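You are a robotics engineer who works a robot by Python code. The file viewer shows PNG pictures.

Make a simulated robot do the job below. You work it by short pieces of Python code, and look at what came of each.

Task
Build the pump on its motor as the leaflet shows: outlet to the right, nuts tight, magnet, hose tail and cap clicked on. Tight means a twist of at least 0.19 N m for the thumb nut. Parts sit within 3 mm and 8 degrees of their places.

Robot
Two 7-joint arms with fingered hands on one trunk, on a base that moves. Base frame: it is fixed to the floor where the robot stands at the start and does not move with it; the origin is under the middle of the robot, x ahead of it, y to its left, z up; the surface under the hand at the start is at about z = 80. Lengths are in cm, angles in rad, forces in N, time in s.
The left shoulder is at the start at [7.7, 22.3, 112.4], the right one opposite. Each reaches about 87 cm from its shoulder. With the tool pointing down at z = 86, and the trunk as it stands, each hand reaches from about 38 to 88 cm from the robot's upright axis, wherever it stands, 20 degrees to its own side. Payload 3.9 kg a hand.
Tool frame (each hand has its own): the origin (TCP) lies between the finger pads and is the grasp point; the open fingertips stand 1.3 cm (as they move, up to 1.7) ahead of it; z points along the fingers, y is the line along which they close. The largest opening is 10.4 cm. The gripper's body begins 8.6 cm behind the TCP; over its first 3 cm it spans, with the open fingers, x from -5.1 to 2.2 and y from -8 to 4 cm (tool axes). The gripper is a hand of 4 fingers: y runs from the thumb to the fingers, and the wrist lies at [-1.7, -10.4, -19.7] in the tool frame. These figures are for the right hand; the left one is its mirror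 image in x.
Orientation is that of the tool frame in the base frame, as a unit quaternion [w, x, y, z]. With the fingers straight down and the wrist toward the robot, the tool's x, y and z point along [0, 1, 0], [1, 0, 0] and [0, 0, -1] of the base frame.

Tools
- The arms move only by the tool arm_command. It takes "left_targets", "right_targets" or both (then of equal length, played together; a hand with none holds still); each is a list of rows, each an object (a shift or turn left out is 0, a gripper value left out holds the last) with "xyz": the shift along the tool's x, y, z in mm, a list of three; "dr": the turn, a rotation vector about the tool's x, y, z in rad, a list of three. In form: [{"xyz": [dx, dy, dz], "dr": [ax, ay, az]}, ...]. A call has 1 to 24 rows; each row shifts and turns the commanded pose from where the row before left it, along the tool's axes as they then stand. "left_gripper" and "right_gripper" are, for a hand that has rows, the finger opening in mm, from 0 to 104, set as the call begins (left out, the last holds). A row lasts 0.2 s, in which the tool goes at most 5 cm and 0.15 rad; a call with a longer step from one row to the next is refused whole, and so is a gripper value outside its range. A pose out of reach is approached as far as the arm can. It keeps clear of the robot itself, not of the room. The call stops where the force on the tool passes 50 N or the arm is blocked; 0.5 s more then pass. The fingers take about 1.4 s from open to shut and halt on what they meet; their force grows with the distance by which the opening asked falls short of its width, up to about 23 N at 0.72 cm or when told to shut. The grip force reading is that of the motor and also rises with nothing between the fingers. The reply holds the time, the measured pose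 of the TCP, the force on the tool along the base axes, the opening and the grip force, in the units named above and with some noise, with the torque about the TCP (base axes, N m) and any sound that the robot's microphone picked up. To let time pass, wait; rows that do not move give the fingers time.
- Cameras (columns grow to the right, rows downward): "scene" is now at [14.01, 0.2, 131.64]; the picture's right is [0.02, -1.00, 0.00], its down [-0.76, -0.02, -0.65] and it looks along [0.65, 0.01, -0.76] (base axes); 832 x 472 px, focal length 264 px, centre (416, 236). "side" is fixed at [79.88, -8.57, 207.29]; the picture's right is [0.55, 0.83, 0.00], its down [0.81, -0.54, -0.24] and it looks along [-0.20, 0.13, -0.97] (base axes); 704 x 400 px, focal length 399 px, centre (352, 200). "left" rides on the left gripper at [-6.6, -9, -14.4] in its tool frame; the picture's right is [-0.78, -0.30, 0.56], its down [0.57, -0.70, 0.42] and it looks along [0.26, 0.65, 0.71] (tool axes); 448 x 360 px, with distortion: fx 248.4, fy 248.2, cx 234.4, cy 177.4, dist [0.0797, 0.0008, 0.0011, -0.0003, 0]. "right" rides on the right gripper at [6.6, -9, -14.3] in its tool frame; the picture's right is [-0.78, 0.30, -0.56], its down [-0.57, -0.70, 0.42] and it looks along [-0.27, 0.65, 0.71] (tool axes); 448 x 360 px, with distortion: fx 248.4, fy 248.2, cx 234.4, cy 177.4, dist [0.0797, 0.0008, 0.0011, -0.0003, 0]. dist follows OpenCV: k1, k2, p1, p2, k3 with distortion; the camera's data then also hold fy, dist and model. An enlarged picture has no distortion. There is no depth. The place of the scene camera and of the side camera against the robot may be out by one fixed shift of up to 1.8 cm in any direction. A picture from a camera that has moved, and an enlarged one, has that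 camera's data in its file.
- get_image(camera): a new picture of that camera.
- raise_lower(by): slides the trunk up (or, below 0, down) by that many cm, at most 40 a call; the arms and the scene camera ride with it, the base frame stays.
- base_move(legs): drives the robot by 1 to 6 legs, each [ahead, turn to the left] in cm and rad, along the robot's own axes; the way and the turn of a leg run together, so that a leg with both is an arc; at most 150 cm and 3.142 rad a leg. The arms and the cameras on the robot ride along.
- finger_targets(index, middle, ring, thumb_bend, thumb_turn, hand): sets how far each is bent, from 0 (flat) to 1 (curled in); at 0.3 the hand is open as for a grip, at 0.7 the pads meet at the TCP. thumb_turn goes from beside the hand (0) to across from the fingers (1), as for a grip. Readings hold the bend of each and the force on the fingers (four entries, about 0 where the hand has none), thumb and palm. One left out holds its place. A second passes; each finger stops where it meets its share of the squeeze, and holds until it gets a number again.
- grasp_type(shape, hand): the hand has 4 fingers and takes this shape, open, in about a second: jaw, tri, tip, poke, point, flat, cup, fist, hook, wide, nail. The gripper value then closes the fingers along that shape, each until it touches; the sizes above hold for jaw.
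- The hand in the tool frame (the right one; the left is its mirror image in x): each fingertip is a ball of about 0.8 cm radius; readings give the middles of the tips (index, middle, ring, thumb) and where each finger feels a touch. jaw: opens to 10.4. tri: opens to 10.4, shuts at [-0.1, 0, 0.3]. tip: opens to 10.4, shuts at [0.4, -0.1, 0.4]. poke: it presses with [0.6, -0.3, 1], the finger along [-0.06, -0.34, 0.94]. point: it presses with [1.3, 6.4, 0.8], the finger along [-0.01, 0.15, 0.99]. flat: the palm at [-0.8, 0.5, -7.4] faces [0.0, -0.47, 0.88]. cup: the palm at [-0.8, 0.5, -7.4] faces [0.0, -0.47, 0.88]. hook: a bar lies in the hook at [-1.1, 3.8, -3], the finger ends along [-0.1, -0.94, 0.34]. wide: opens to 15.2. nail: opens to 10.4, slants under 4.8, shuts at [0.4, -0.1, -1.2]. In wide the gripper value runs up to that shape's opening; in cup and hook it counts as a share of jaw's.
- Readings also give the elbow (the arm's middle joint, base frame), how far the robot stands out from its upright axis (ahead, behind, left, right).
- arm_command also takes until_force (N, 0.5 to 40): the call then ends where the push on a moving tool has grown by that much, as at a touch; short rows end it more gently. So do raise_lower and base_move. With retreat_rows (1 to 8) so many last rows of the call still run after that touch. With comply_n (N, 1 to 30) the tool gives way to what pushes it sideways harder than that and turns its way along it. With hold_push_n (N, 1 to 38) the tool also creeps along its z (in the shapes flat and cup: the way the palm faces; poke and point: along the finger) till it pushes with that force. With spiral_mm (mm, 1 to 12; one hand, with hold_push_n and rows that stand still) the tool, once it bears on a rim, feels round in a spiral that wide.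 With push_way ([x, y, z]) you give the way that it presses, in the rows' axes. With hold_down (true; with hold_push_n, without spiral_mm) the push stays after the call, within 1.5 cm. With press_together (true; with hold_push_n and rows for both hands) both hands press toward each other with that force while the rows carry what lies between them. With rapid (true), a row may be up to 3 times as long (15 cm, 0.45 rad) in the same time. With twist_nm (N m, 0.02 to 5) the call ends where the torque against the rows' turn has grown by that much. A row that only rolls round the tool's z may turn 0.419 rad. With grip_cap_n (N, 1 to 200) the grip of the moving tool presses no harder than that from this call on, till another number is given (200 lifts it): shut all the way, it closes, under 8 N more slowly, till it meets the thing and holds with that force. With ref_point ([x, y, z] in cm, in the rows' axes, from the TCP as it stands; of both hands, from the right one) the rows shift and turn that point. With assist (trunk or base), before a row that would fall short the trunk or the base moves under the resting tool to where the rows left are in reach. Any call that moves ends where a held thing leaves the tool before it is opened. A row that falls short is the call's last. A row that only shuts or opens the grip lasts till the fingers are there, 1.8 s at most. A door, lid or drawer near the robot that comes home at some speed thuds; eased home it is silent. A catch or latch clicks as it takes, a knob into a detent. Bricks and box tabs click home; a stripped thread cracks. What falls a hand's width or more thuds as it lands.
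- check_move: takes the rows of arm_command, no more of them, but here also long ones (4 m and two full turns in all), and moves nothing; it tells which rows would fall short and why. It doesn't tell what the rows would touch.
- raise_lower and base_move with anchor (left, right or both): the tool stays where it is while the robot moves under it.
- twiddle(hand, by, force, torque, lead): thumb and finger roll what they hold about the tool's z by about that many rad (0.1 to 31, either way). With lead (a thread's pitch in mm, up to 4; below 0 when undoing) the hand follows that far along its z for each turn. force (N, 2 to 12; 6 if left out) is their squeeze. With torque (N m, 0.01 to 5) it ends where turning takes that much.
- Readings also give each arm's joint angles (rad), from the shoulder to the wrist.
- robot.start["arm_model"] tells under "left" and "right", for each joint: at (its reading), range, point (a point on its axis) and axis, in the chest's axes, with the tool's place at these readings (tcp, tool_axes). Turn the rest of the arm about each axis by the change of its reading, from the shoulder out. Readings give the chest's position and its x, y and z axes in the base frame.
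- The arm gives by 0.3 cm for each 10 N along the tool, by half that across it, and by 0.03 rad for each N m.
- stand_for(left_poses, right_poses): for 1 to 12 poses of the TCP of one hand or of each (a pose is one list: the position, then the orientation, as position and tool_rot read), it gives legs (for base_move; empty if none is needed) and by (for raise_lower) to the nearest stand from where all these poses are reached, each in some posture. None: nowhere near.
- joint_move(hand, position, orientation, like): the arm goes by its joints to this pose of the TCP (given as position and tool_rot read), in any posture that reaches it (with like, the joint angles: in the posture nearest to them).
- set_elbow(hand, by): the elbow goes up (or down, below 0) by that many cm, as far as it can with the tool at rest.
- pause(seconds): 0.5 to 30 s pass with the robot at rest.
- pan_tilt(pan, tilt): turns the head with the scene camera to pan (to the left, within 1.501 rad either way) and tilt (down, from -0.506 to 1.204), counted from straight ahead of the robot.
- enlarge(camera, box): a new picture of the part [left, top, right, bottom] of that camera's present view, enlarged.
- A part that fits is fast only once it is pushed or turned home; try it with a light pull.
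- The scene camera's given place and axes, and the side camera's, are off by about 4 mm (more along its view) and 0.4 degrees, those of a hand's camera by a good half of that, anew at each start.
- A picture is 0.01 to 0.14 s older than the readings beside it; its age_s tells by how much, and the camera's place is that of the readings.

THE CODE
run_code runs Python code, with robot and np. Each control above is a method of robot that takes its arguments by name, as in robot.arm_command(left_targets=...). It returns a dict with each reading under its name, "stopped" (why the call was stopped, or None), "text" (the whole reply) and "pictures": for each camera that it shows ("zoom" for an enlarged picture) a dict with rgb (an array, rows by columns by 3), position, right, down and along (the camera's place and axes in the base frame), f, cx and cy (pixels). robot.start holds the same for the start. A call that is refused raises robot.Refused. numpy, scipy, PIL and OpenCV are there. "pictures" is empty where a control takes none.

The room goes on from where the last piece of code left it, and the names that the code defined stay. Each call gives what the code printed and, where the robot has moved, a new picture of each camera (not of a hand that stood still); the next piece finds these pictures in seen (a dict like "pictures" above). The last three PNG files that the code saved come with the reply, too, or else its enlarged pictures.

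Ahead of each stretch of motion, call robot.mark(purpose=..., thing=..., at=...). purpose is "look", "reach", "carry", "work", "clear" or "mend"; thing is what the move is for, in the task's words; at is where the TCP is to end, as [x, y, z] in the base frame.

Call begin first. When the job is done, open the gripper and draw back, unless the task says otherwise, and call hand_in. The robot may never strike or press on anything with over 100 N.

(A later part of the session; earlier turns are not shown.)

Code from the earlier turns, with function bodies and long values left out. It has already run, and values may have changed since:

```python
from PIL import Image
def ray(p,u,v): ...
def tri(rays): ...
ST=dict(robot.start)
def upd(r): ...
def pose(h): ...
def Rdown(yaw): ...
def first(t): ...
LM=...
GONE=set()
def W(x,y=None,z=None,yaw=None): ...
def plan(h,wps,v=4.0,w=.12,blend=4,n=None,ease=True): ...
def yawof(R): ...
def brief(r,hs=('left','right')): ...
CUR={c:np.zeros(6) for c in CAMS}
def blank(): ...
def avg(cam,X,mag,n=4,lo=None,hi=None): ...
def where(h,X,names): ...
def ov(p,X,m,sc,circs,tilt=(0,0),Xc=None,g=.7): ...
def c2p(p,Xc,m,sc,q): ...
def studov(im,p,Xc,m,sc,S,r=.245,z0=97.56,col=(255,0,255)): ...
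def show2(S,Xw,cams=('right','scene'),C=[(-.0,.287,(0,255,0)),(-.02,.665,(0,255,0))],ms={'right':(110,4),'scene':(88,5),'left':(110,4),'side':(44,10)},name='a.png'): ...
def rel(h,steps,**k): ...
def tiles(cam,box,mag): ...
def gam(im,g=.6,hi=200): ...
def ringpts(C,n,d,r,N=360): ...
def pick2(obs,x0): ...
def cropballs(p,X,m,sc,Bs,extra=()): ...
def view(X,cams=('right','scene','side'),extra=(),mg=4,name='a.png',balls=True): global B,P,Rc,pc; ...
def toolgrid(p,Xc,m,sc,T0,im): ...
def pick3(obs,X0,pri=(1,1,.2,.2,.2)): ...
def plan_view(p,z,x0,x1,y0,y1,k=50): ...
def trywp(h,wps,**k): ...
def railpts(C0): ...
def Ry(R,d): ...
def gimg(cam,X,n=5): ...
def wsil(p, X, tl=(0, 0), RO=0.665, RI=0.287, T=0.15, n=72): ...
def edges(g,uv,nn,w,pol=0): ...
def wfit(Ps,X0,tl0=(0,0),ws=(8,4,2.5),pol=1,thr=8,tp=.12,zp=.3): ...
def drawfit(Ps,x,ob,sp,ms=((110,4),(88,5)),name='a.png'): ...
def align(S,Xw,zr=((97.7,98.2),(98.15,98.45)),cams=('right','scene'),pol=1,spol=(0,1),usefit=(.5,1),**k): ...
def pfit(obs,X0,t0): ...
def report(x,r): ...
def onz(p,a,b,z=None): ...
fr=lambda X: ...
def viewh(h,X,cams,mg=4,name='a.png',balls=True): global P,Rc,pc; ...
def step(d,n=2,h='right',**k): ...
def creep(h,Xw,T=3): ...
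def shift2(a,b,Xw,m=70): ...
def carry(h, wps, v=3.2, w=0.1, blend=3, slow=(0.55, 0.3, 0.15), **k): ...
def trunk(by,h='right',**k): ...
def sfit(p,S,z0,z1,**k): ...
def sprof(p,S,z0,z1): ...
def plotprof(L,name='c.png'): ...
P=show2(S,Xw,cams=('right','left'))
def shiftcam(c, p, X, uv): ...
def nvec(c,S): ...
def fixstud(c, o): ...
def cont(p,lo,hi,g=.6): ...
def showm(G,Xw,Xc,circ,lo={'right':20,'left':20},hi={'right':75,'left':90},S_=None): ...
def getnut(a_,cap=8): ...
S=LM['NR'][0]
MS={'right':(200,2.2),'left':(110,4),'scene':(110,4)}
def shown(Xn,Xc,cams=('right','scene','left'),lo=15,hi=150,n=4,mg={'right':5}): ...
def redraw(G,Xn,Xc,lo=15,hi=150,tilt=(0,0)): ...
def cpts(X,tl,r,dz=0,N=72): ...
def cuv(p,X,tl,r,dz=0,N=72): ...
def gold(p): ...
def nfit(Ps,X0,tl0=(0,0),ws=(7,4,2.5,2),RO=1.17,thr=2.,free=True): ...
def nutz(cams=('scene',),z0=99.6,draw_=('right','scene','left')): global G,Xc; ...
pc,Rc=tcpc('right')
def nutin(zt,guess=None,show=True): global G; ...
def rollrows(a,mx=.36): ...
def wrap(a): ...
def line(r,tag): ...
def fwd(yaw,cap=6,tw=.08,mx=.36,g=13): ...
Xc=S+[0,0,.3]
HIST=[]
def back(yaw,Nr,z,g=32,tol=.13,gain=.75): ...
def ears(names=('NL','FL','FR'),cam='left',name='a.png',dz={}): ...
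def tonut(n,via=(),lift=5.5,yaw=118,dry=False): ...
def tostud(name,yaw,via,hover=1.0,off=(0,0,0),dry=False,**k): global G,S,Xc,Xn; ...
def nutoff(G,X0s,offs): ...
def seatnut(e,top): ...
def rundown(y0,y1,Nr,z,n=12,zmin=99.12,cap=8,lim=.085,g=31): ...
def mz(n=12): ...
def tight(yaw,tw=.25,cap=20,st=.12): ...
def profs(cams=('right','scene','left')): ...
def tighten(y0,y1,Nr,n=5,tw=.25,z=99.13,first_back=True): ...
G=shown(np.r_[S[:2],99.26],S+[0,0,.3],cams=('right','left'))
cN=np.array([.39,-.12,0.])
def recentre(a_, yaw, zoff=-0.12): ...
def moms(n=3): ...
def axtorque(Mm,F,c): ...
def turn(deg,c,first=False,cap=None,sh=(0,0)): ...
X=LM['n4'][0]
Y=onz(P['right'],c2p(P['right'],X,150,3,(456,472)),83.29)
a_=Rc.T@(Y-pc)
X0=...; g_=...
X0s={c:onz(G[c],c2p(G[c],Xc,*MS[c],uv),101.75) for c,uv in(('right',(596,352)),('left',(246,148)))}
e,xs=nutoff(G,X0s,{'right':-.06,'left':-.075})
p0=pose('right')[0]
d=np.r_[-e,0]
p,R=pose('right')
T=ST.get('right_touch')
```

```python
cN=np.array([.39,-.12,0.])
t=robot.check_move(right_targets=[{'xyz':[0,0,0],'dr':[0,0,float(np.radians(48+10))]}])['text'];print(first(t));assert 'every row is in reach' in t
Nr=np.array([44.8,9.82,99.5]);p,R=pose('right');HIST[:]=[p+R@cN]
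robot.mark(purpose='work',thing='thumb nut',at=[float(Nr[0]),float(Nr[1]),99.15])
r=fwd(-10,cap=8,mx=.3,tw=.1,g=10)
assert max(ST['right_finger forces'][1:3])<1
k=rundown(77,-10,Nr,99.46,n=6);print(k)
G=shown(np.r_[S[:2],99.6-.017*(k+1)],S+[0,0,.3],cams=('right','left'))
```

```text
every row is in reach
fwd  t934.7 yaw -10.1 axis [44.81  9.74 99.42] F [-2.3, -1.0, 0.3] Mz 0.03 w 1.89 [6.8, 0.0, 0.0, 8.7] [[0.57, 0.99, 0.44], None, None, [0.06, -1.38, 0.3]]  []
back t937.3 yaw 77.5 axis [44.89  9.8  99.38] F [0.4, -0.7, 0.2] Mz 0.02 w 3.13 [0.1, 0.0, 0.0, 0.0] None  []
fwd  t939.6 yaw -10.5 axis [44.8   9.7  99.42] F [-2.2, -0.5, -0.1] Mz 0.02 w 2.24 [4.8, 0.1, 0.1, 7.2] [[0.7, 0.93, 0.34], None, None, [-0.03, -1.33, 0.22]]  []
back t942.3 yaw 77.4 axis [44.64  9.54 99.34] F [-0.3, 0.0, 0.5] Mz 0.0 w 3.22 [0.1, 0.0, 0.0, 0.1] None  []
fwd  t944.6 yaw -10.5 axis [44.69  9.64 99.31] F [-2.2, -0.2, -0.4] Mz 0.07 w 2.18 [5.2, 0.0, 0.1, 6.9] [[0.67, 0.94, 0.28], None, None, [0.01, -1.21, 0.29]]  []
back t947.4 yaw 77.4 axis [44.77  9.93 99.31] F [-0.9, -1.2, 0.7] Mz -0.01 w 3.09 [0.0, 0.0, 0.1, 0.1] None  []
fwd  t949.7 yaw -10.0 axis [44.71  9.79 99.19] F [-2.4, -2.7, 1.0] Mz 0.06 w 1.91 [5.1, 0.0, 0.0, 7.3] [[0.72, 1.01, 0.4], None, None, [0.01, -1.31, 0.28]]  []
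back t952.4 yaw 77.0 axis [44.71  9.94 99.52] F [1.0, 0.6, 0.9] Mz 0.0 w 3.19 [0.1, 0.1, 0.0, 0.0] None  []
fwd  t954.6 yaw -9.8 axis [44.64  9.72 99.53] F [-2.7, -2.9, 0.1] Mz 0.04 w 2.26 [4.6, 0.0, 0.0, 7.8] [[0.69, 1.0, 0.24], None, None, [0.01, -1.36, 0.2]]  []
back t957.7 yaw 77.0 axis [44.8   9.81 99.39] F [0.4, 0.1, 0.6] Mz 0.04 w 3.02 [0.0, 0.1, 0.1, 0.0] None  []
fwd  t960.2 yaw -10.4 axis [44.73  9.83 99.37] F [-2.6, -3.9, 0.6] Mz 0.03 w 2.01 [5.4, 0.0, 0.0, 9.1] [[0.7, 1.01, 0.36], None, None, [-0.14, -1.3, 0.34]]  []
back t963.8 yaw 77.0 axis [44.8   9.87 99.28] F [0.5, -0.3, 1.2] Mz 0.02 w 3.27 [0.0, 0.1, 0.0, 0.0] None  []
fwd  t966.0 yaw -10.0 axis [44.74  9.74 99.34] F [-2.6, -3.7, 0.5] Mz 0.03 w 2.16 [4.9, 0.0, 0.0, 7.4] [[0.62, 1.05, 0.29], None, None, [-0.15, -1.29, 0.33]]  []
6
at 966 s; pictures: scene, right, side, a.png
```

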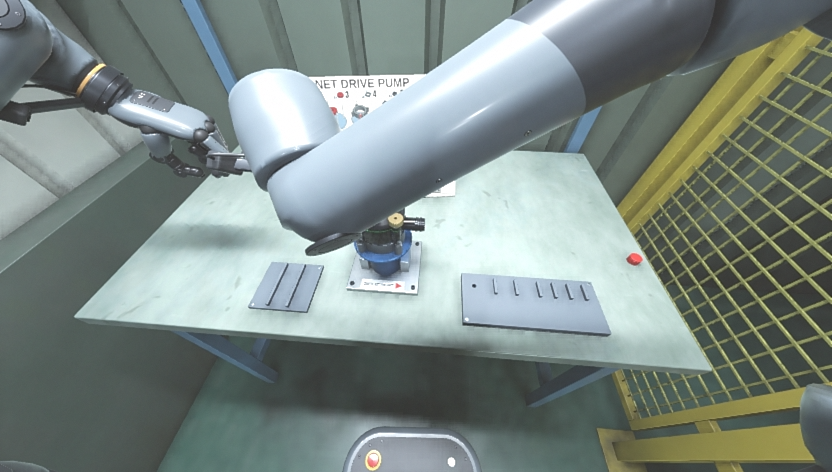

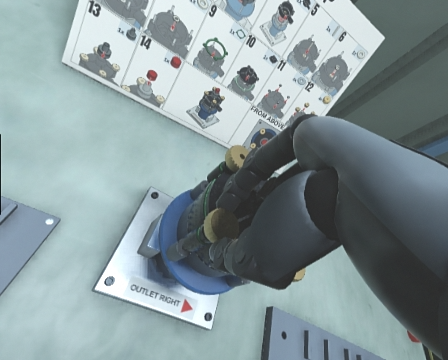

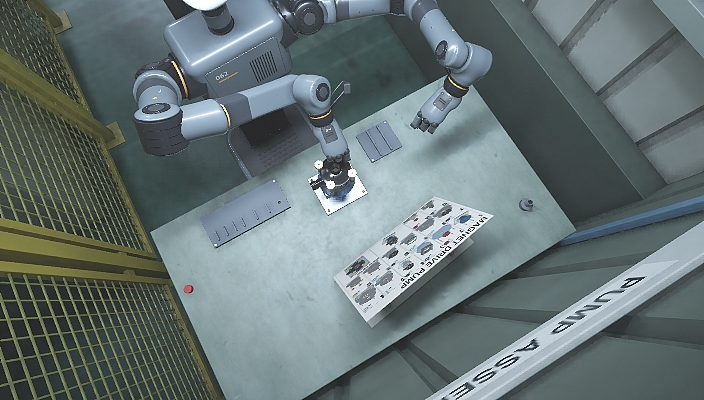

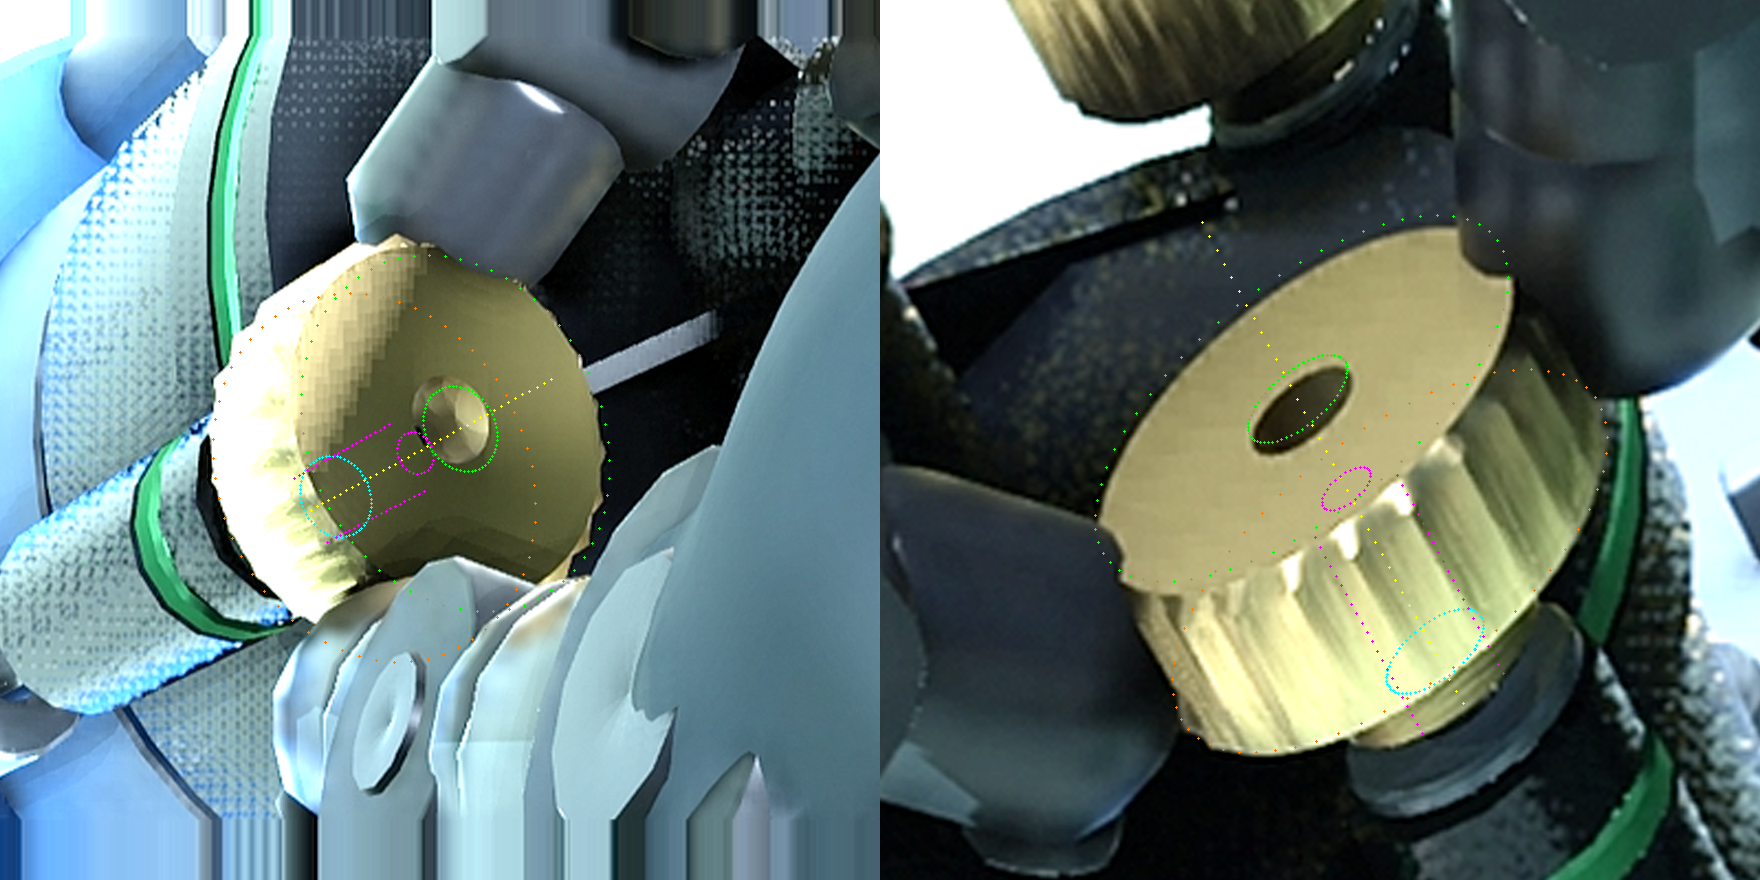

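```python
Nr=np.array([44.69,9.72,99.5])
k=rundown(77,-10,Nr,99.36,n=14,lim=.09,zmin=99.14);print(k)
G=shown(np.r_[S[:2],99.22],S+[0,0,.3],cams=('right','left'))
```

```text
back t969.3 yaw 77.3 axis [44.75  9.83 99.37] F [0.5, 0.3, 0.2] Mz 0.01 w 3.15 [0.0, 0.0, 0.1, 0.0] None  []
fwd  t971.5 yaw -10.1 axis [44.69  9.73 99.37] F [-1.7, -0.8, -0.5] Mz 0.05 w 2.1 [5.3, 0.1, 0.0, 7.3] [[0.69, 0.92, 0.33], None, None, [-0.13, -1.27, 0.36]]  []
back t974.4 yaw 76.9 axis [44.83  9.85 99.39] F [0.1, -0.9, -0.1] Mz -0.01 w 3.13 [0.1, 0.0, 0.1, 0.1] None  []
fwd  t976.6 yaw -10.1 axis [44.74  9.72 99.37] F [-1.1, -2.0, 0.0] Mz 0.03 w 2.24 [5.1, 0.0, 0.0, 7.1] [[0.7, 0.94, 0.29], None, None, [-0.06, -1.31, 0.21]]  []
back t979.0 yaw 77.1 axis [44.87  9.91 99.4 ] F [0.4, -0.2, -0.6] Mz 0.03 w 3.2 [0.0, 0.1, 0.0, 0.0] None  []
fwd  t981.3 yaw -10.2 axis [44.8   9.64 99.4 ] F [-1.6, -1.9, -0.1] Mz 0.06 w 2.03 [5.7, 0.0, 0.0, 7.2] [[0.71, 0.94, 0.44], None, None, [-0.09, -1.32, 0.31]]  []
back t984.2 yaw 77.3 axis [44.73 10.02 99.44] F [-0.1, -0.9, 0.1] Mz 0.01 w 3.31 [0.0, 0.0, 0.1, 0.1] None  []
fwd  t986.6 yaw -10.3 axis [44.7   9.94 99.33] F [-1.7, -2.1, -0.4] Mz 0.03 w 2.04 [5.7, 0.0, 0.1, 7.3] [[0.7, 0.92, 0.33], None, None, [0.0, -1.22, 0.31]]  []
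back t989.6 yaw 77.5 axis [44.65  9.58 99.16] F [0.2, -0.2, -0.4] Mz 0.01 w 3.25 [0.0, 0.0, 0.0, 0.0] None  []
fwd  t991.9 yaw -10.2 axis [44.73  9.67 99.15] F [-1.2, 0.6, -0.3] Mz 0.03 w 1.97 [5.7, 0.0, 0.0, 7.4] [[0.53, 1.05, 0.47], None, None, [0.02, -1.18, 0.28]]  []
back t994.6 yaw 77.1 axis [44.67  9.78 99.44] F [0.4, -0.2, -0.9] Mz -0.03 w 3.18 [0.0, 0.0, 0.0, 0.0] None  []
fwd  t997.2 yaw -10.3 axis [44.64  9.82 99.33] F [-0.7, 1.6, 1.0] Mz -0.01 w 2.14 [6.0, 0.0, 0.0, 6.8] [[0.67, 0.96, 0.41], None, None, [-0.02, -1.31, 0.2]]  []
back t999.9 yaw 77.1 axis [44.6   9.86 99.21] F [-0.4, -0.4, -0.6] Mz -0.03 w 3.28 [0.0, 0.1, 0.0, 0.0] None  []
fwd  t1002.1 yaw -10.1 axis [44.7   9.8  99.32] F [-1.0, -0.5, 0.5] Mz 0.04 w 2.25 [5.1, 0.1, 0.1, 6.6] [[0.73, 1.08, 0.4], None, None, [-0.06, -1.17, 0.16]]  []
back t1005.1 yaw 77.0 axis [44.73  9.72 99.23] F [-0.2, 0.3, -0.5] Mz -0.01 w 3.3 [0.0, 0.0, 0.0, 0.0] None  []
fwd  t1007.4 yaw -10.0 axis [44.62  9.62 99.24] F [-1.6, 0.4, 0.2] Mz 0.03 w 2.27 [5.6, 0.0, 0.0, 6.7] [[0.64, 1.13, 0.32], None, None, [-0.01, -1.19, 0.14]]  []
back t1010.2 yaw 77.1 axis [44.62  9.63 99.22] F [0.4, -0.3, 0.2] Mz 0.01 w 3.23 [0.1, 0.0, 0.0, 0.0] None  []
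fwd  t1012.6 yaw -9.8 axis [44.5   9.61 99.27] F [-1.8, 1.9, 0.4] Mz 0.02 w 2.26 [6.3, 0.0, 0.0, 7.5] [[0.66, 1.17, 0.34], None, None, [0.17, -1.2, 0.17]]  []
back t1015.1 yaw 76.9 axis [44.56  9.58 99.3 ] F [0.6, 0.0, 0.3] Mz 0.02 w 3.17 [0.0, 0.0, 0.0, 0.0] None  []
fwd  t1017.5 yaw -10.1 axis [44.66  9.75 99.23] F [-1.5, 2.6, -0.3] Mz 0.02 w 2.14 [5.2, 0.0, 0.1, 6.8] [[0.69, 1.01, 0.41], None, None, [0.13, -1.18, 0.18]]  []
back t1020.4 yaw 77.4 axis [44.71  9.66 99.06] F [0.0, 0.3, 0.2] Mz 0.0 w 3.28 [0.1, 0.1, 0.1, 0.0] None  []
fwd  t1022.6 yaw -10.2 axis [44.65  9.77 99.29] F [-3.2, -1.0, -0.4] Mz 0.02 w 2.08 [4.7, 0.0, 0.0, 8.3] [[0.62, 1.0, 0.36], None, None, [-0.09, -1.29, 0.22]]  []
back t1025.4 yaw 77.1 axis [44.92  9.84 99.09] F [-0.3, 0.3, -0.5] Mz -0.01 w 3.29 [0.1, 0.0, 0.0, 0.0] None  []
fwd  t1027.9 yaw -10.4 axis [44.74  9.64 99.19] F [-2.4, 0.0, 0.4] Mz 0.01 w 1.91 [5.8, 0.0, 0.1, 8.9] [[0.76, 1.01, 0.34], None, None, [0.07, -1.32, 0.33]]  []
back t1030.6 yaw 77.1 axis [44.77  9.77 99.18] F [-1.5, -0.6, 0.1] Mz 0.02 w 3.17 [0.0, 0.0, 0.0, 0.1] None  []
fwd  t1033.0 yaw -9.8 axis [44.77  9.51 99.2 ] F [-3.9, -3.7, 0.3] Mz 0.01 w 2.05 [4.2, 0.1, 0.1, 8.5] [[0.84, 0.79, 0.4], None, None, [0.18, -1.42, 0.3]]  []
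back t1036.6 yaw 76.9 axis [44.79  9.74 99.2 ] F [-0.6, -0.2, 0.5] Mz -0.02 w 3.13 [0.0, 0.0, 0.0, 0.1] None  []
fwd  t1038.8 yaw -10.1 axis [44.64  9.72 99.1 ] F [-1.7, -1.1, 0.4] Mz 0.06 w 1.86 [6.0, 0.0, 0.0, 7.8] [[0.55, 0.91, 0.42], None, None, [-0.06, -1.19, 0.3]]  []
14
at 1039 s; pictures: scene, right, side, a.png
```

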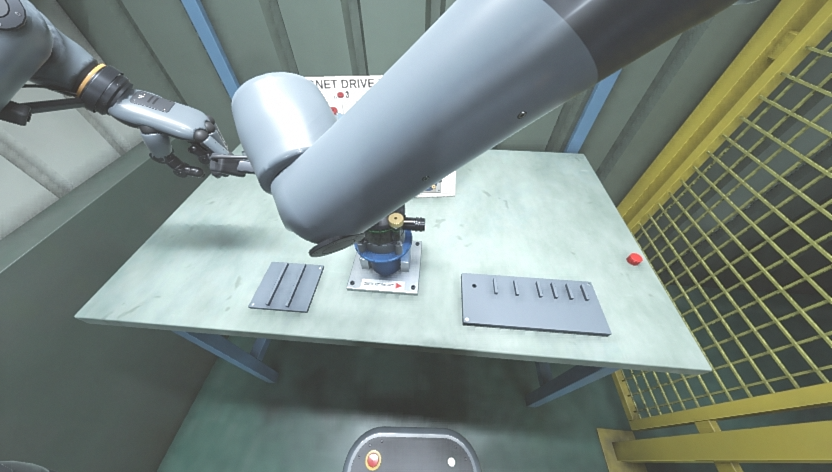

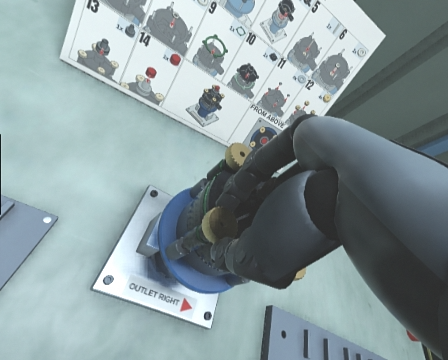

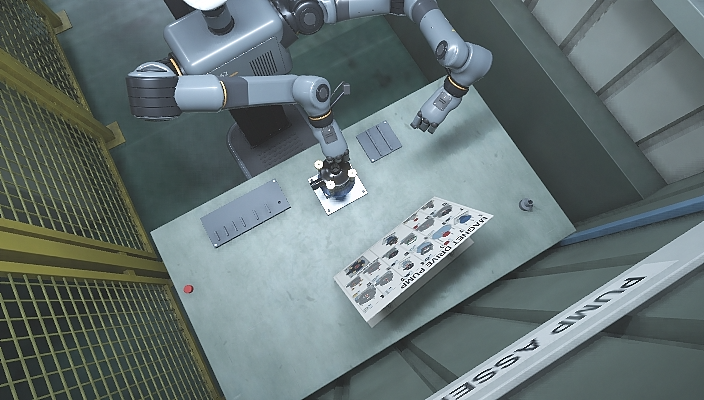

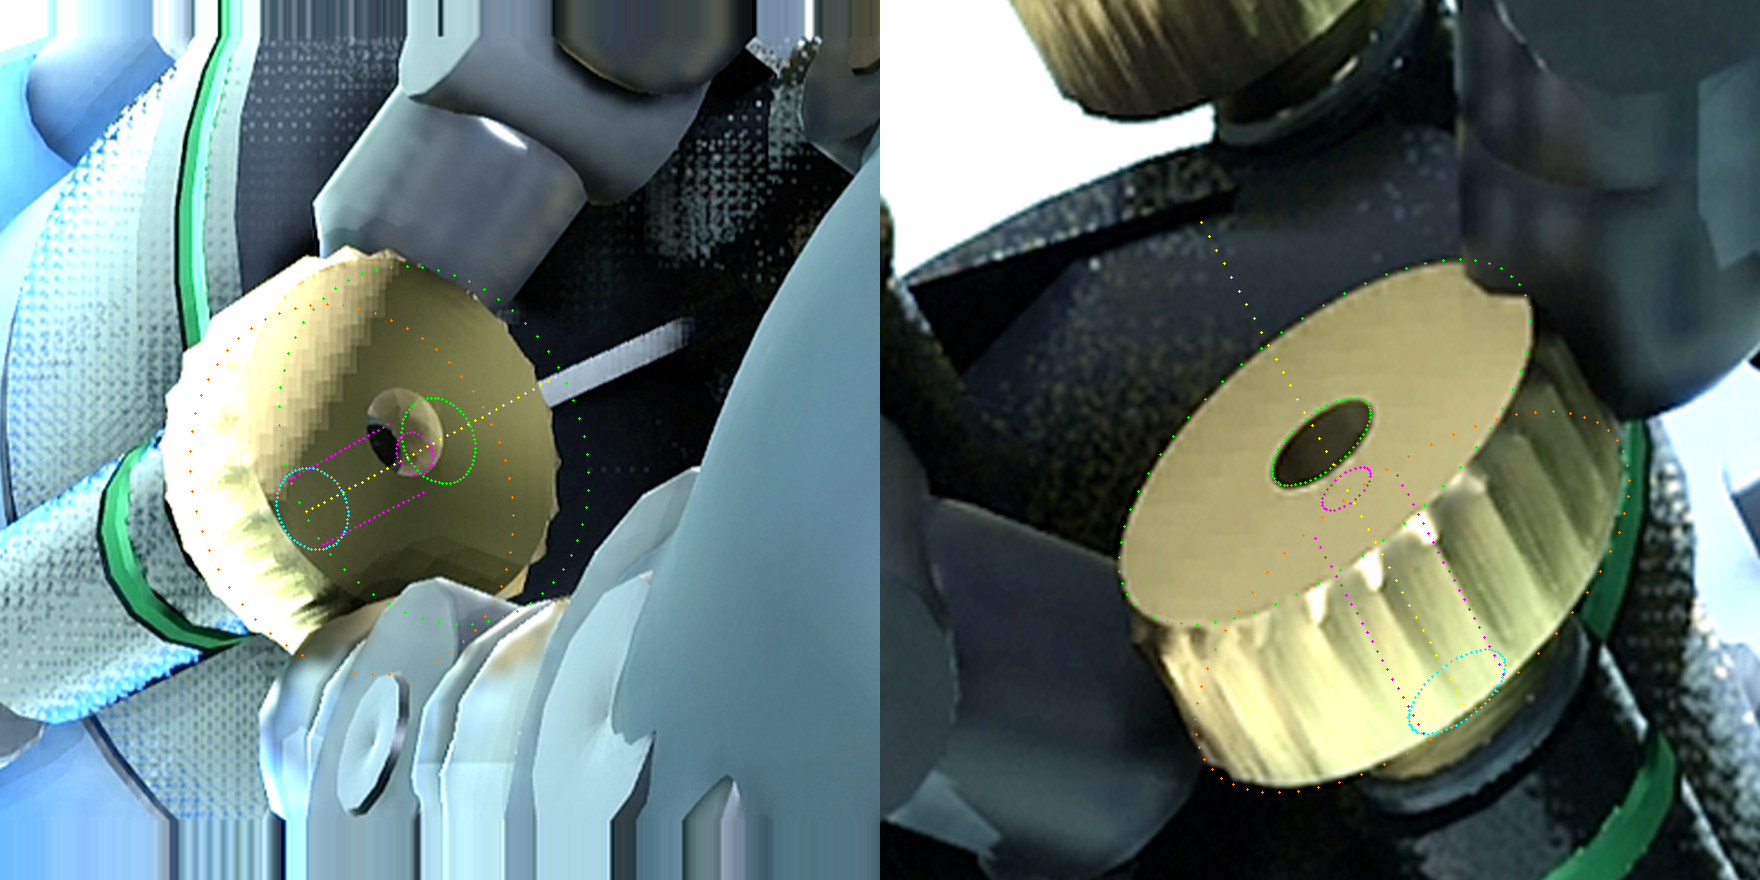

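```python
cN=np.array([-.12,0.,0.])
NRS={'NL':np.array([44.69,9.72]),'FR':np.array([51.17,2.46]),'NR':np.array([44.27,2.9]),'FL':np.array([51.66,9.43])}
def onnut(n,yaw,z=99.13):
    R=Rdown(yaw);return np.r_[NRS[n],z]-R@cN,R
tp,R=onnut('NL',78);p0,R0=pose('right')
robot.mark(purpose='reach',thing='thumb nut',at=[float(a) for a in tp])
rows=[{'xyz':[0,0,0]}]+plan('right',[W(p0+[0,0,1.2],Rdown(10)),W(tp+[0,0,4.2],R)],4,.14,1.5)
r=upd(robot.arm_command(right_targets=rows,right_gripper=32.));line(r,'lift')
r=upd(robot.grasp_type(shape='tri',hand='right'));brief(r,['right'])
rows=[{'xyz':[0,0,0]}]+plan('right',[W(tp,R)],1.2,.14,1)
r=upd(robot.arm_command(right_targets=rows,right_gripper=34.,until_force=5));brief(r,['right'])
S=LM['NL'][0];CUR['right'][:]=0
a_,Nr2=nutin(99.27)
p=avg('scene',S+[1,0,1],5,3,lo=0,hi=170);Image.fromarray(p['rgb']).resize((1664,944),Image.LANCZOS).save('b.png')
```

```text
lift t1043.0 yaw 78.1 axis [ 44.95   9.74 103.65] F [-0.9, 0.5, 0.0] Mz 0.02 w 3.34 [0.1, 0.0, 0.0, 0.0] None  []
t 1043.8 stopped None [] chest [-0.01, -0.1, 110.71]
right [ 44.8    9.81 103.47] yaw 77.94 z-ax [ 0.002 -0.   ] F [0.3, 0.3, 0.8] M [0.01, 0.0, 0.01] w 9.64 gf 0.1 [0.0, 0.0, 0.0, 0.1, 0.0, 0.0]
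   tips [[1.22, 5.84, 0.35], [-1.07, 5.45, 0.44], [-3.0, -0.74, -5.39], [-0.02, -5.9, 0.11]] bend [0.31, 0.34, 0.95, 0.32, 0.98] q [2.06, 0.96, -1.58, 2.07, 2.04, -0.7, 0.09] []
t 1047.6 stopped None ["right joints allow a turn about the tool's z of: [2.443, -3.142]"] chest [-0.06, 0.01, 110.62]
right [44.53  9.59 99.06] yaw 77.94 z-ax [ 0.002 -0.   ] F [-0.6, -0.5, -0.1] M [0.02, -0.02, 0.03] w 3.47 gf 0.0 [0.0, 0.0, 0.0, 0.1, 0.0, 0.0]
   tips [[0.92, 2.49, 0.42], [-1.06, 2.54, 0.41], [-3.03, -0.66, -5.34], [-0.02, -2.54, 0.34]] bend [0.57, 0.57, 0.95, 0.56, 1.0] q [2.04, 0.94, -1.68, 2.12, 1.92, -0.58, 0.15] []
nut top [44.529  9.585 99.408] tilt [0.3 0. ] r 1.147 n [[65, 19]] med 0.44
nut top in reading tool frame [-0.011  0.167 -0.25 ] Nr [44.575  9.752 99.31 ] Nr-S [-0.029  0.017  0.378]
at 1048 s; pictures: scene, right, side, a.png, b.png
```

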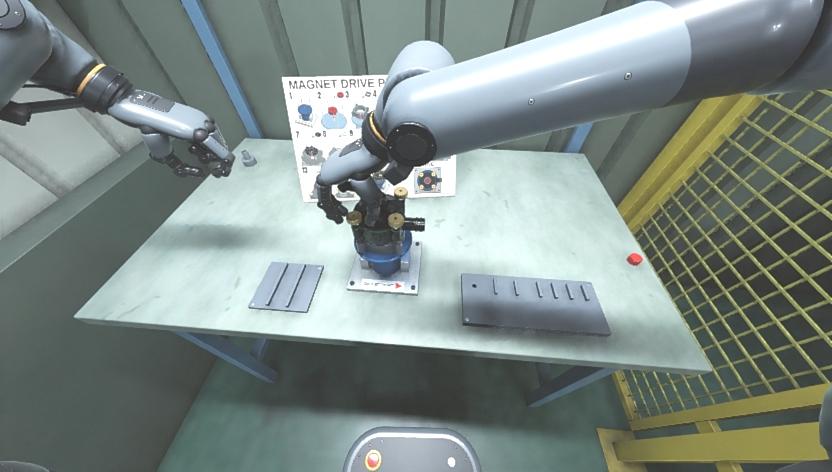

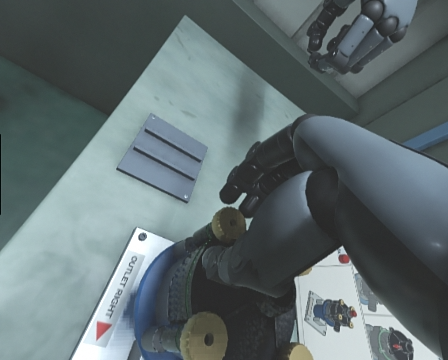

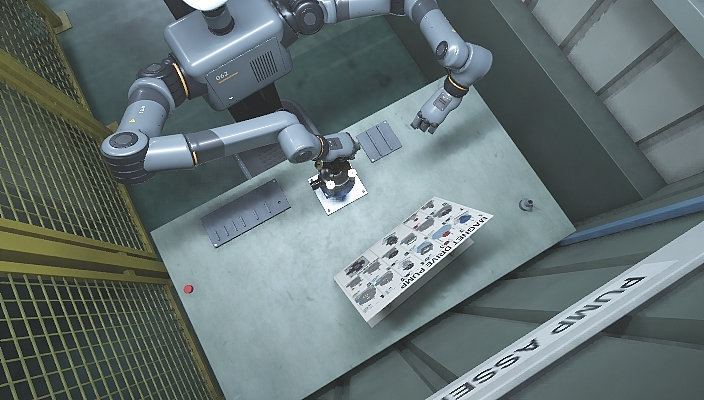

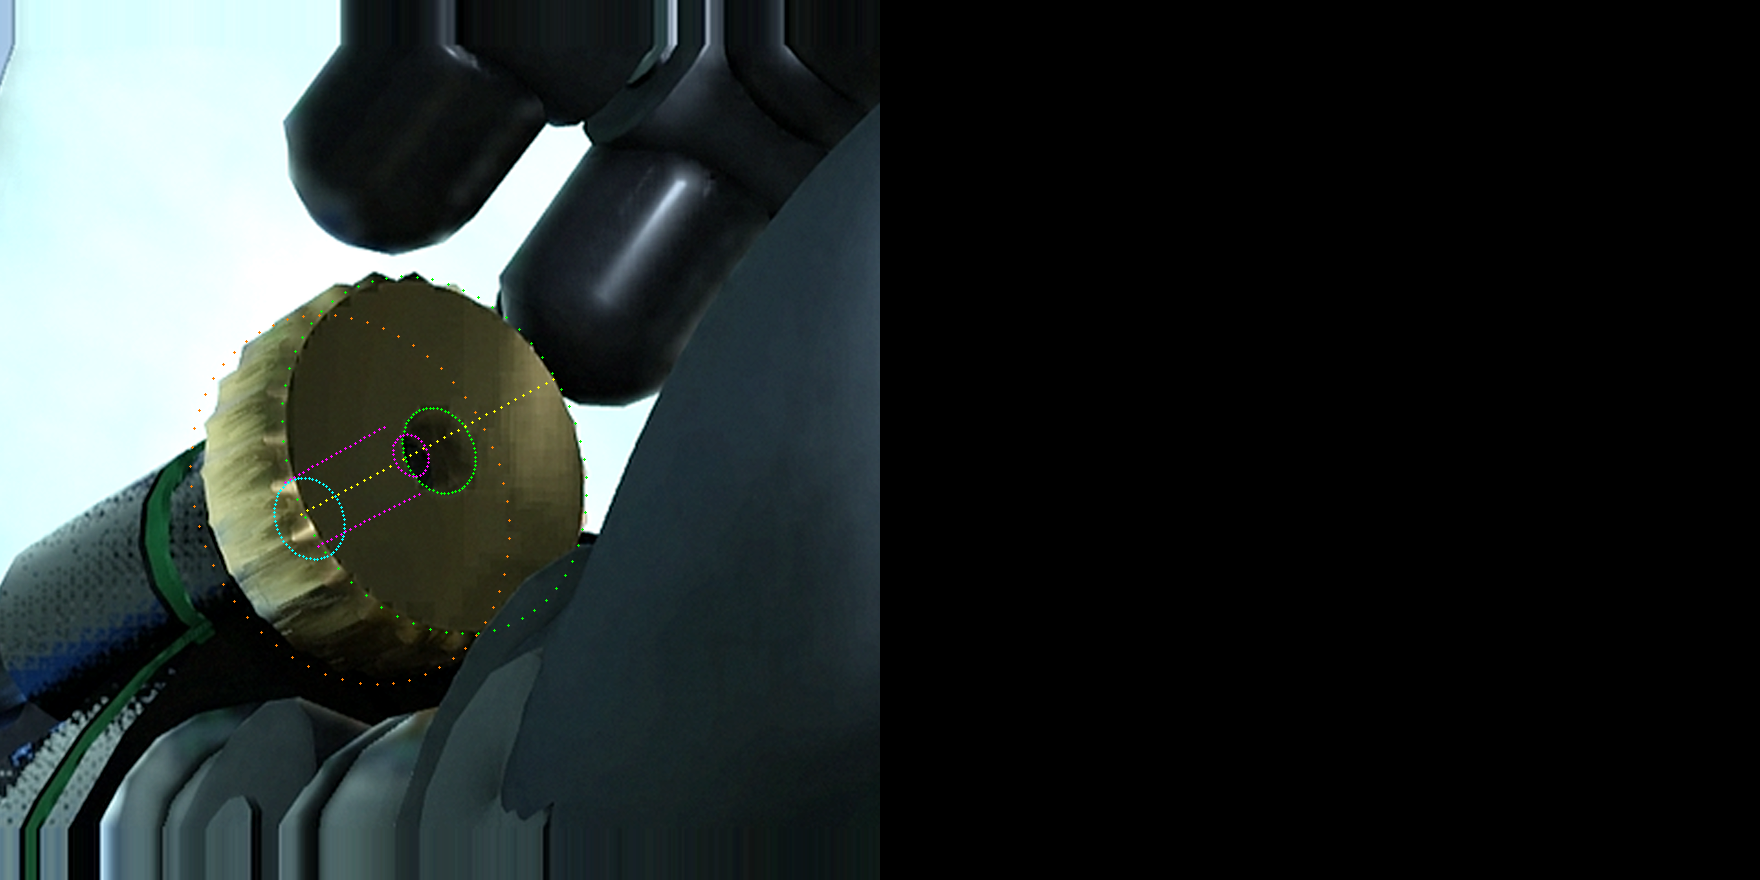

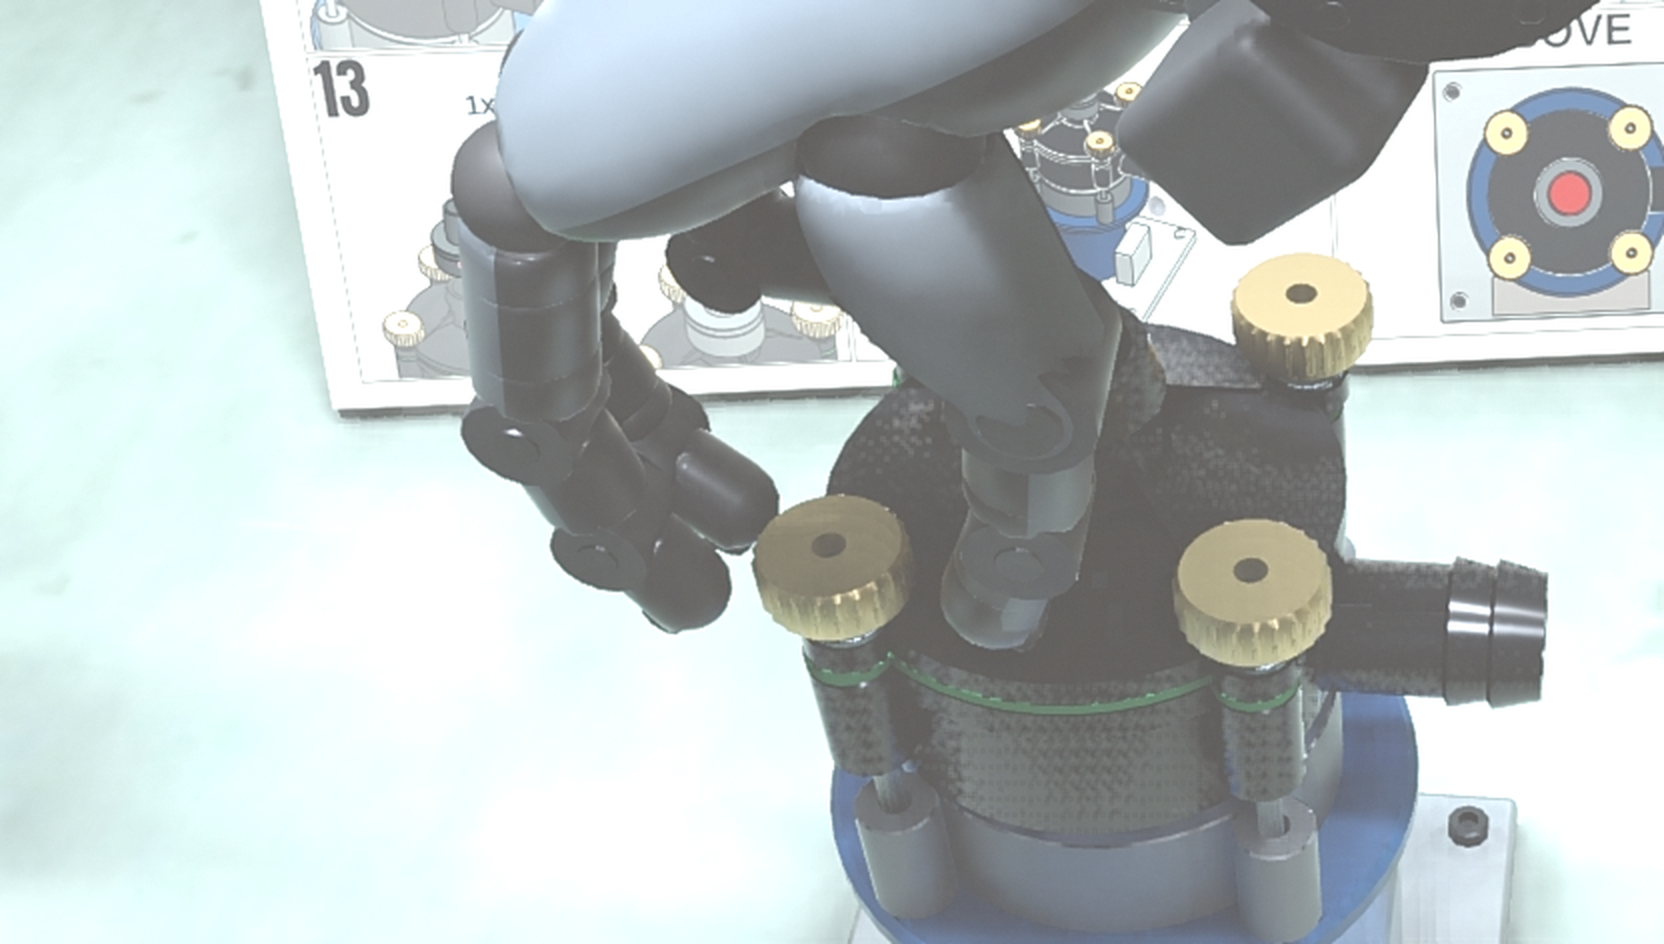

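```python
def tight3(yaw,c,tw=.25,cap=20,st=.12):
    p,R=pose('right');a=np.radians(wrap(yawof(R)-yaw));n=int(np.ceil(a/st))
    rows=[{'xyz':[0,0,0]}]*2+[{'xyz':[0,0,0],'dr':[0,0,float(a/n)]}]*n
    r=upd(robot.arm_command(right_targets=rows,right_gripper=6.,grip_cap_n=cap,twist_nm=tw,ref_point=[float(x) for x in c]));line(r,'tight');p,R=pose('right')
    print('   ',r['stopped'],ST['right_moment'],'F tool',(R.T@ST['right_wrist_force']).round(1),ST['right_fingertips']);return r
robot.mark(purpose='work',thing='thumb nut',at=[float(a) for a in pose('right')[0]])
c=np.array([-.05,.1,0]);r=tight3(16,c)
G=shown(np.r_[S[:2],99.22],S+[0,0,.3],cams=('right','left'))
```

```text
tight t1051.9 yaw 16.7 axis [44.58  9.88 99.  ] F [0.5, 3.7, 0.8] Mz 0.22 w 1.65 [13.3, 9.9, 0.0, 17.4] [[0.59, 1.21, 0.37], [-0.86, 1.11, 0.38], None, [-0.03, -1.07, 0.17]]  []
    None [0.03, -0.01, 0.22] F tool [ 3.4  1.5 -0.8] [[0.81, 1.58, 0.43], [-1.05, 1.45, 0.39], [-2.97, -0.37, -6.51], [-0.09, -1.66, 0.23]]
at 1052 s; pictures: scene, right, side, a.png
```

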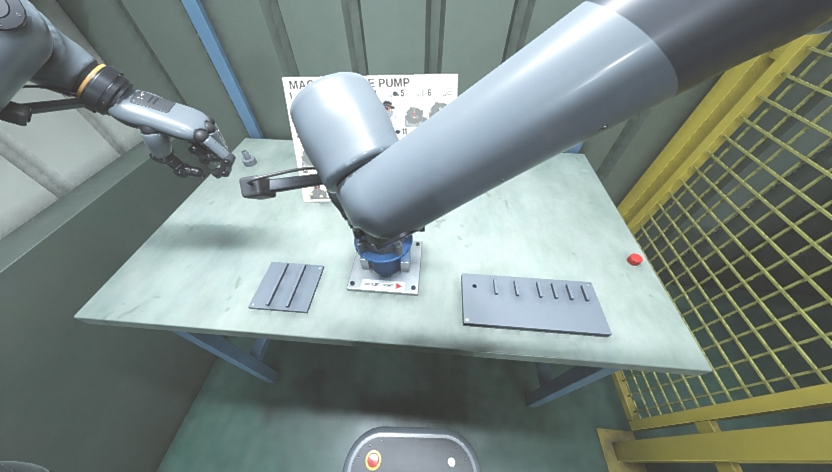

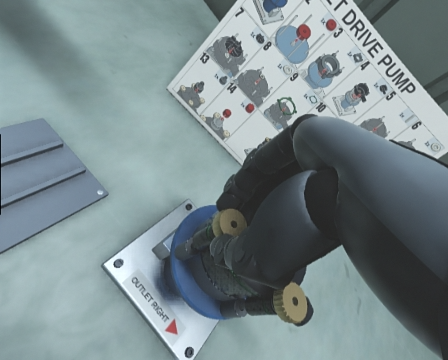

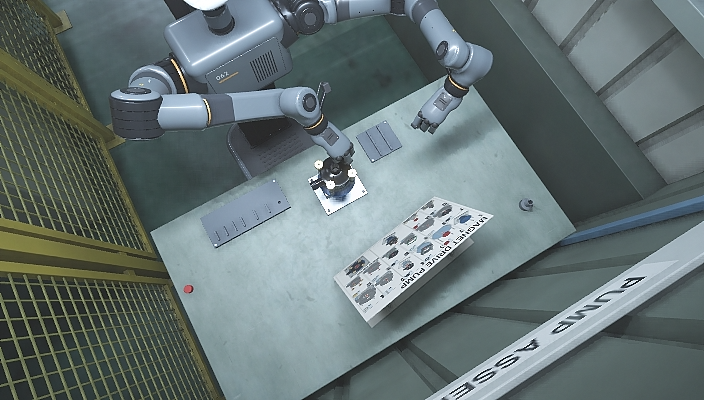

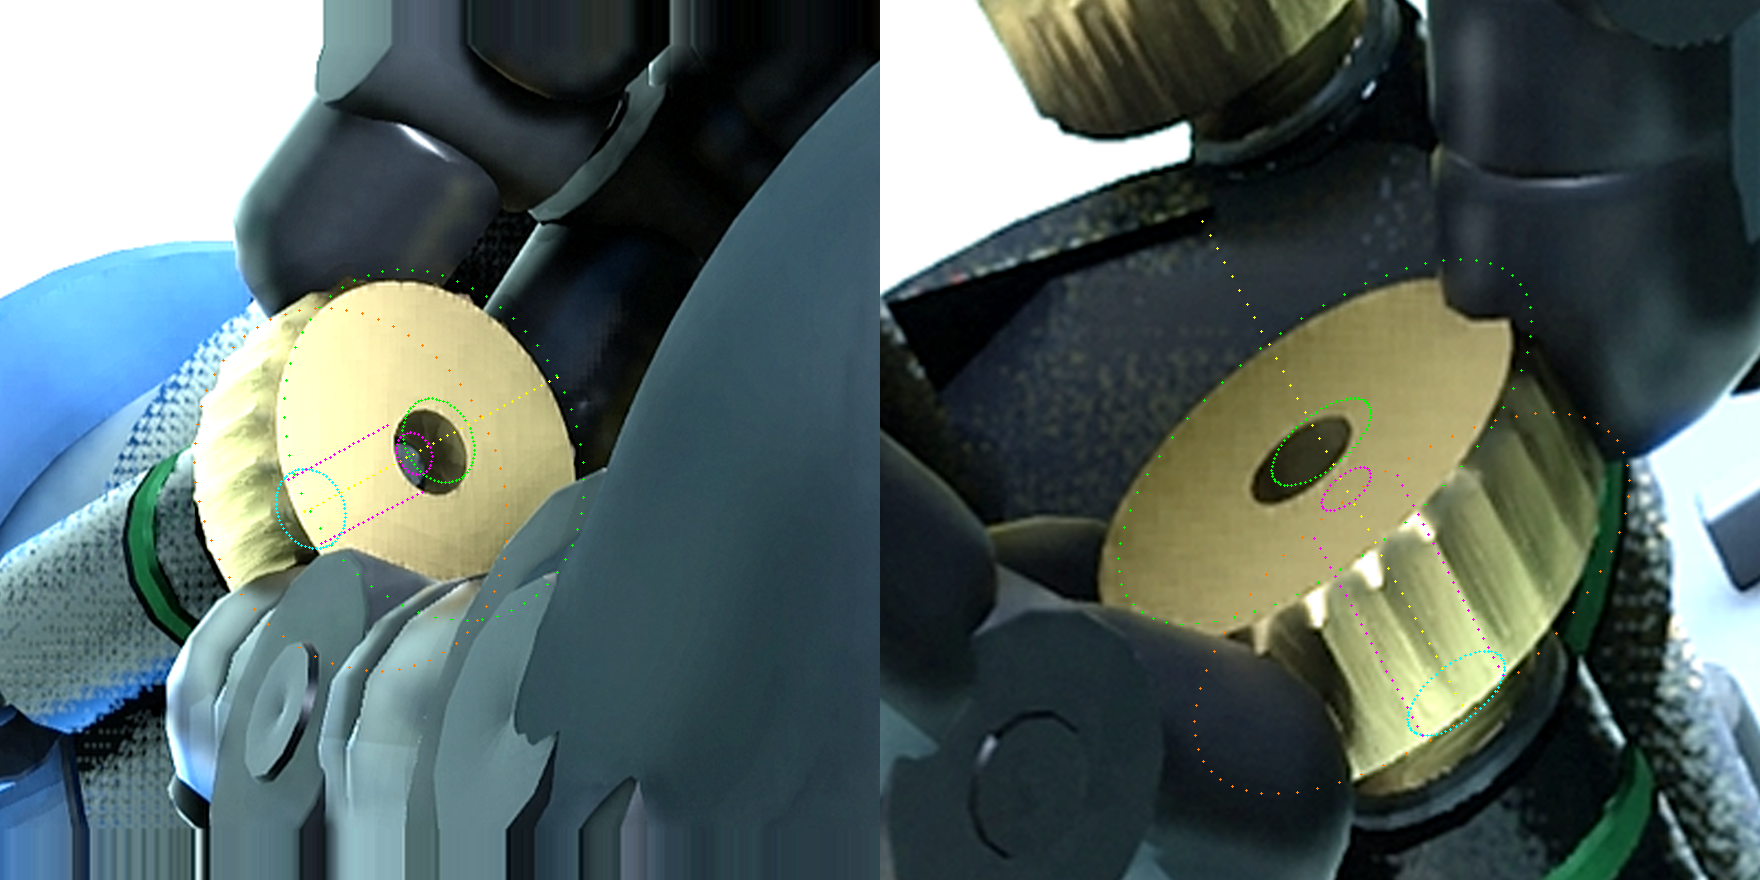

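```python
def back3(yaw,c,g=32):
    p,R=pose('right');rows=[{'xyz':[0,0,0]}]+rollrows(np.radians(wrap(yawof(R)-yaw)),.3)
    r=upd(robot.arm_command(right_targets=rows,right_gripper=float(g),ref_point=[float(x) for x in c]));line(r,'back');return r
r=back3(66,c)
r=tight3(18,c,tw=.26,st=.08)
blank()
```

```text
back t1054.6 yaw 65.5 axis [44.66  9.58 98.99] F [-0.1, 0.4, -0.4] Mz -0.02 w 3.14 [0.0, 0.0, 0.0, 0.1] None  []
tight t1058.7 yaw 38.3 axis [44.53  9.9  99.  ] F [0.4, 1.9, 0.4] Mz 0.25 w 1.5 [14.5, 9.3, 0.1, 18.9] [[0.53, 1.12, 0.4], [-0.9, 1.15, 0.37], None, [-0.11, -1.07, 0.2]] stopped in row 9 (right hand): the torque grew by the amount asked; the commanded pose is  []
    stopped in row 9 (right hand): the torque grew by the amount asked; the commanded pose is now the measured one [-0.02, 0.02, 0.25] F tool [ 1.2  1.5 -0.4] [[0.76, 1.48, 0.44], [-1.08, 1.52, 0.44], [-3.09, -0.48, -6.46], [-0.08, -1.7, 0.24]]
at 1059 s; pictures: scene, right, side, z.png
```

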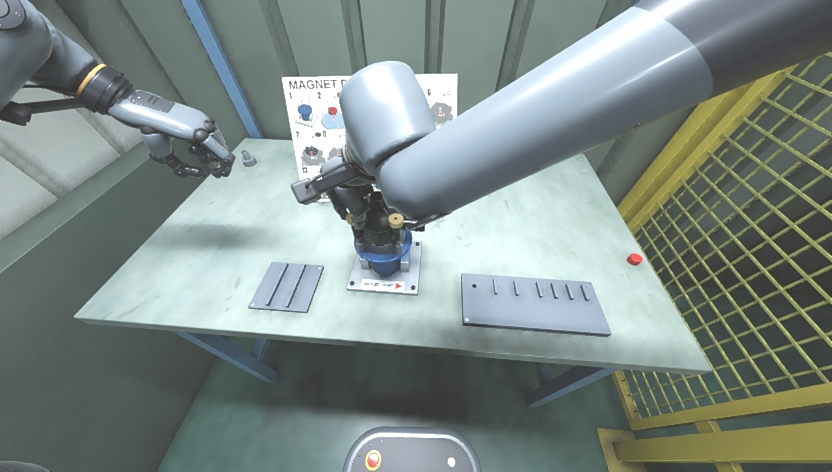

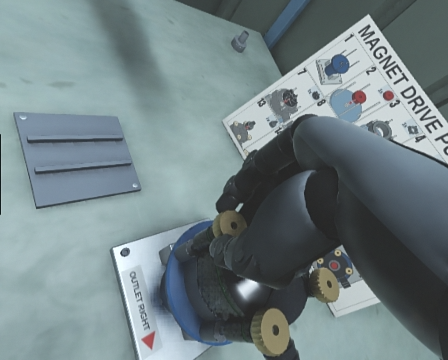

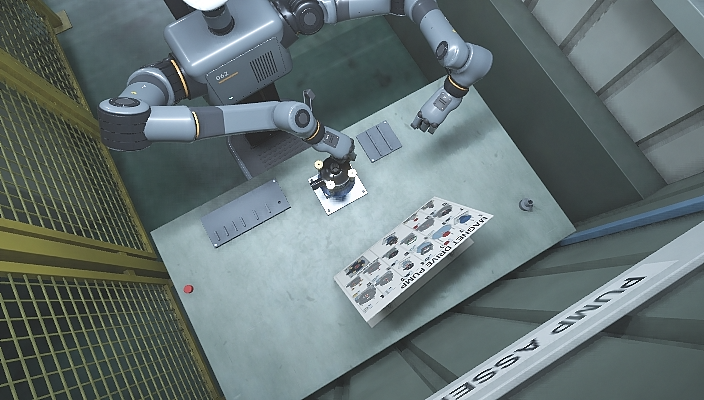

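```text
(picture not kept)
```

```python
cN=np.array([-.1,.05,0.])
def hop(n,yaw,zt=103.4):
    global S
    tp,R=onnut(n,yaw,99.12);p0,R0=pose('right');y0=yawof(R0)
    robot.mark(purpose='reach',thing='thumb nut',at=[float(a) for a in tp])
    wps=[W(np.r_[p0[:2],zt],Rdown(y0+.1*wrap(yaw-y0))),W(np.r_[tp[:2],zt],Rdown(yaw-.05*wrap(yaw-y0))),W(tp+[0,0,1.6],R)]
    rows=[{'xyz':[0,0,0]}]+plan('right',wps,2.6,.135,1.3)+[{'xyz':[0,0,z]} for z in(8.,5.,3.)]
    t=robot.check_move(right_targets=rows)['text'];assert 'every row is in reach' in t,t
    r=upd(robot.arm_command(right_targets=rows,right_gripper=35.));line(r,'hop')
    S=LM[n][0];CUR['right'][:]=0
    return nutin(99.26)
a_,Nr2=hop('FR',74)
```

```text
hop t1062.2 yaw 73.8 axis [51.24  2.31 99.14] F [0.5, 0.0, 0.4] Mz -0.01 w 3.59 [0.0, 0.0, 0.0, 0.1] None  []
nut top [51.059  2.295 99.45 ] tilt [ 0.1 -0.1] r 1.151 n [[79, 35]] med 0.34
nut top in reading tool frame [-0.039  0.234  0.005] Nr [51.233  2.504 99.135] Nr-S [0.161 0.113 0.19 ]
at 1062 s; pictures: scene, right, side, a.png
```

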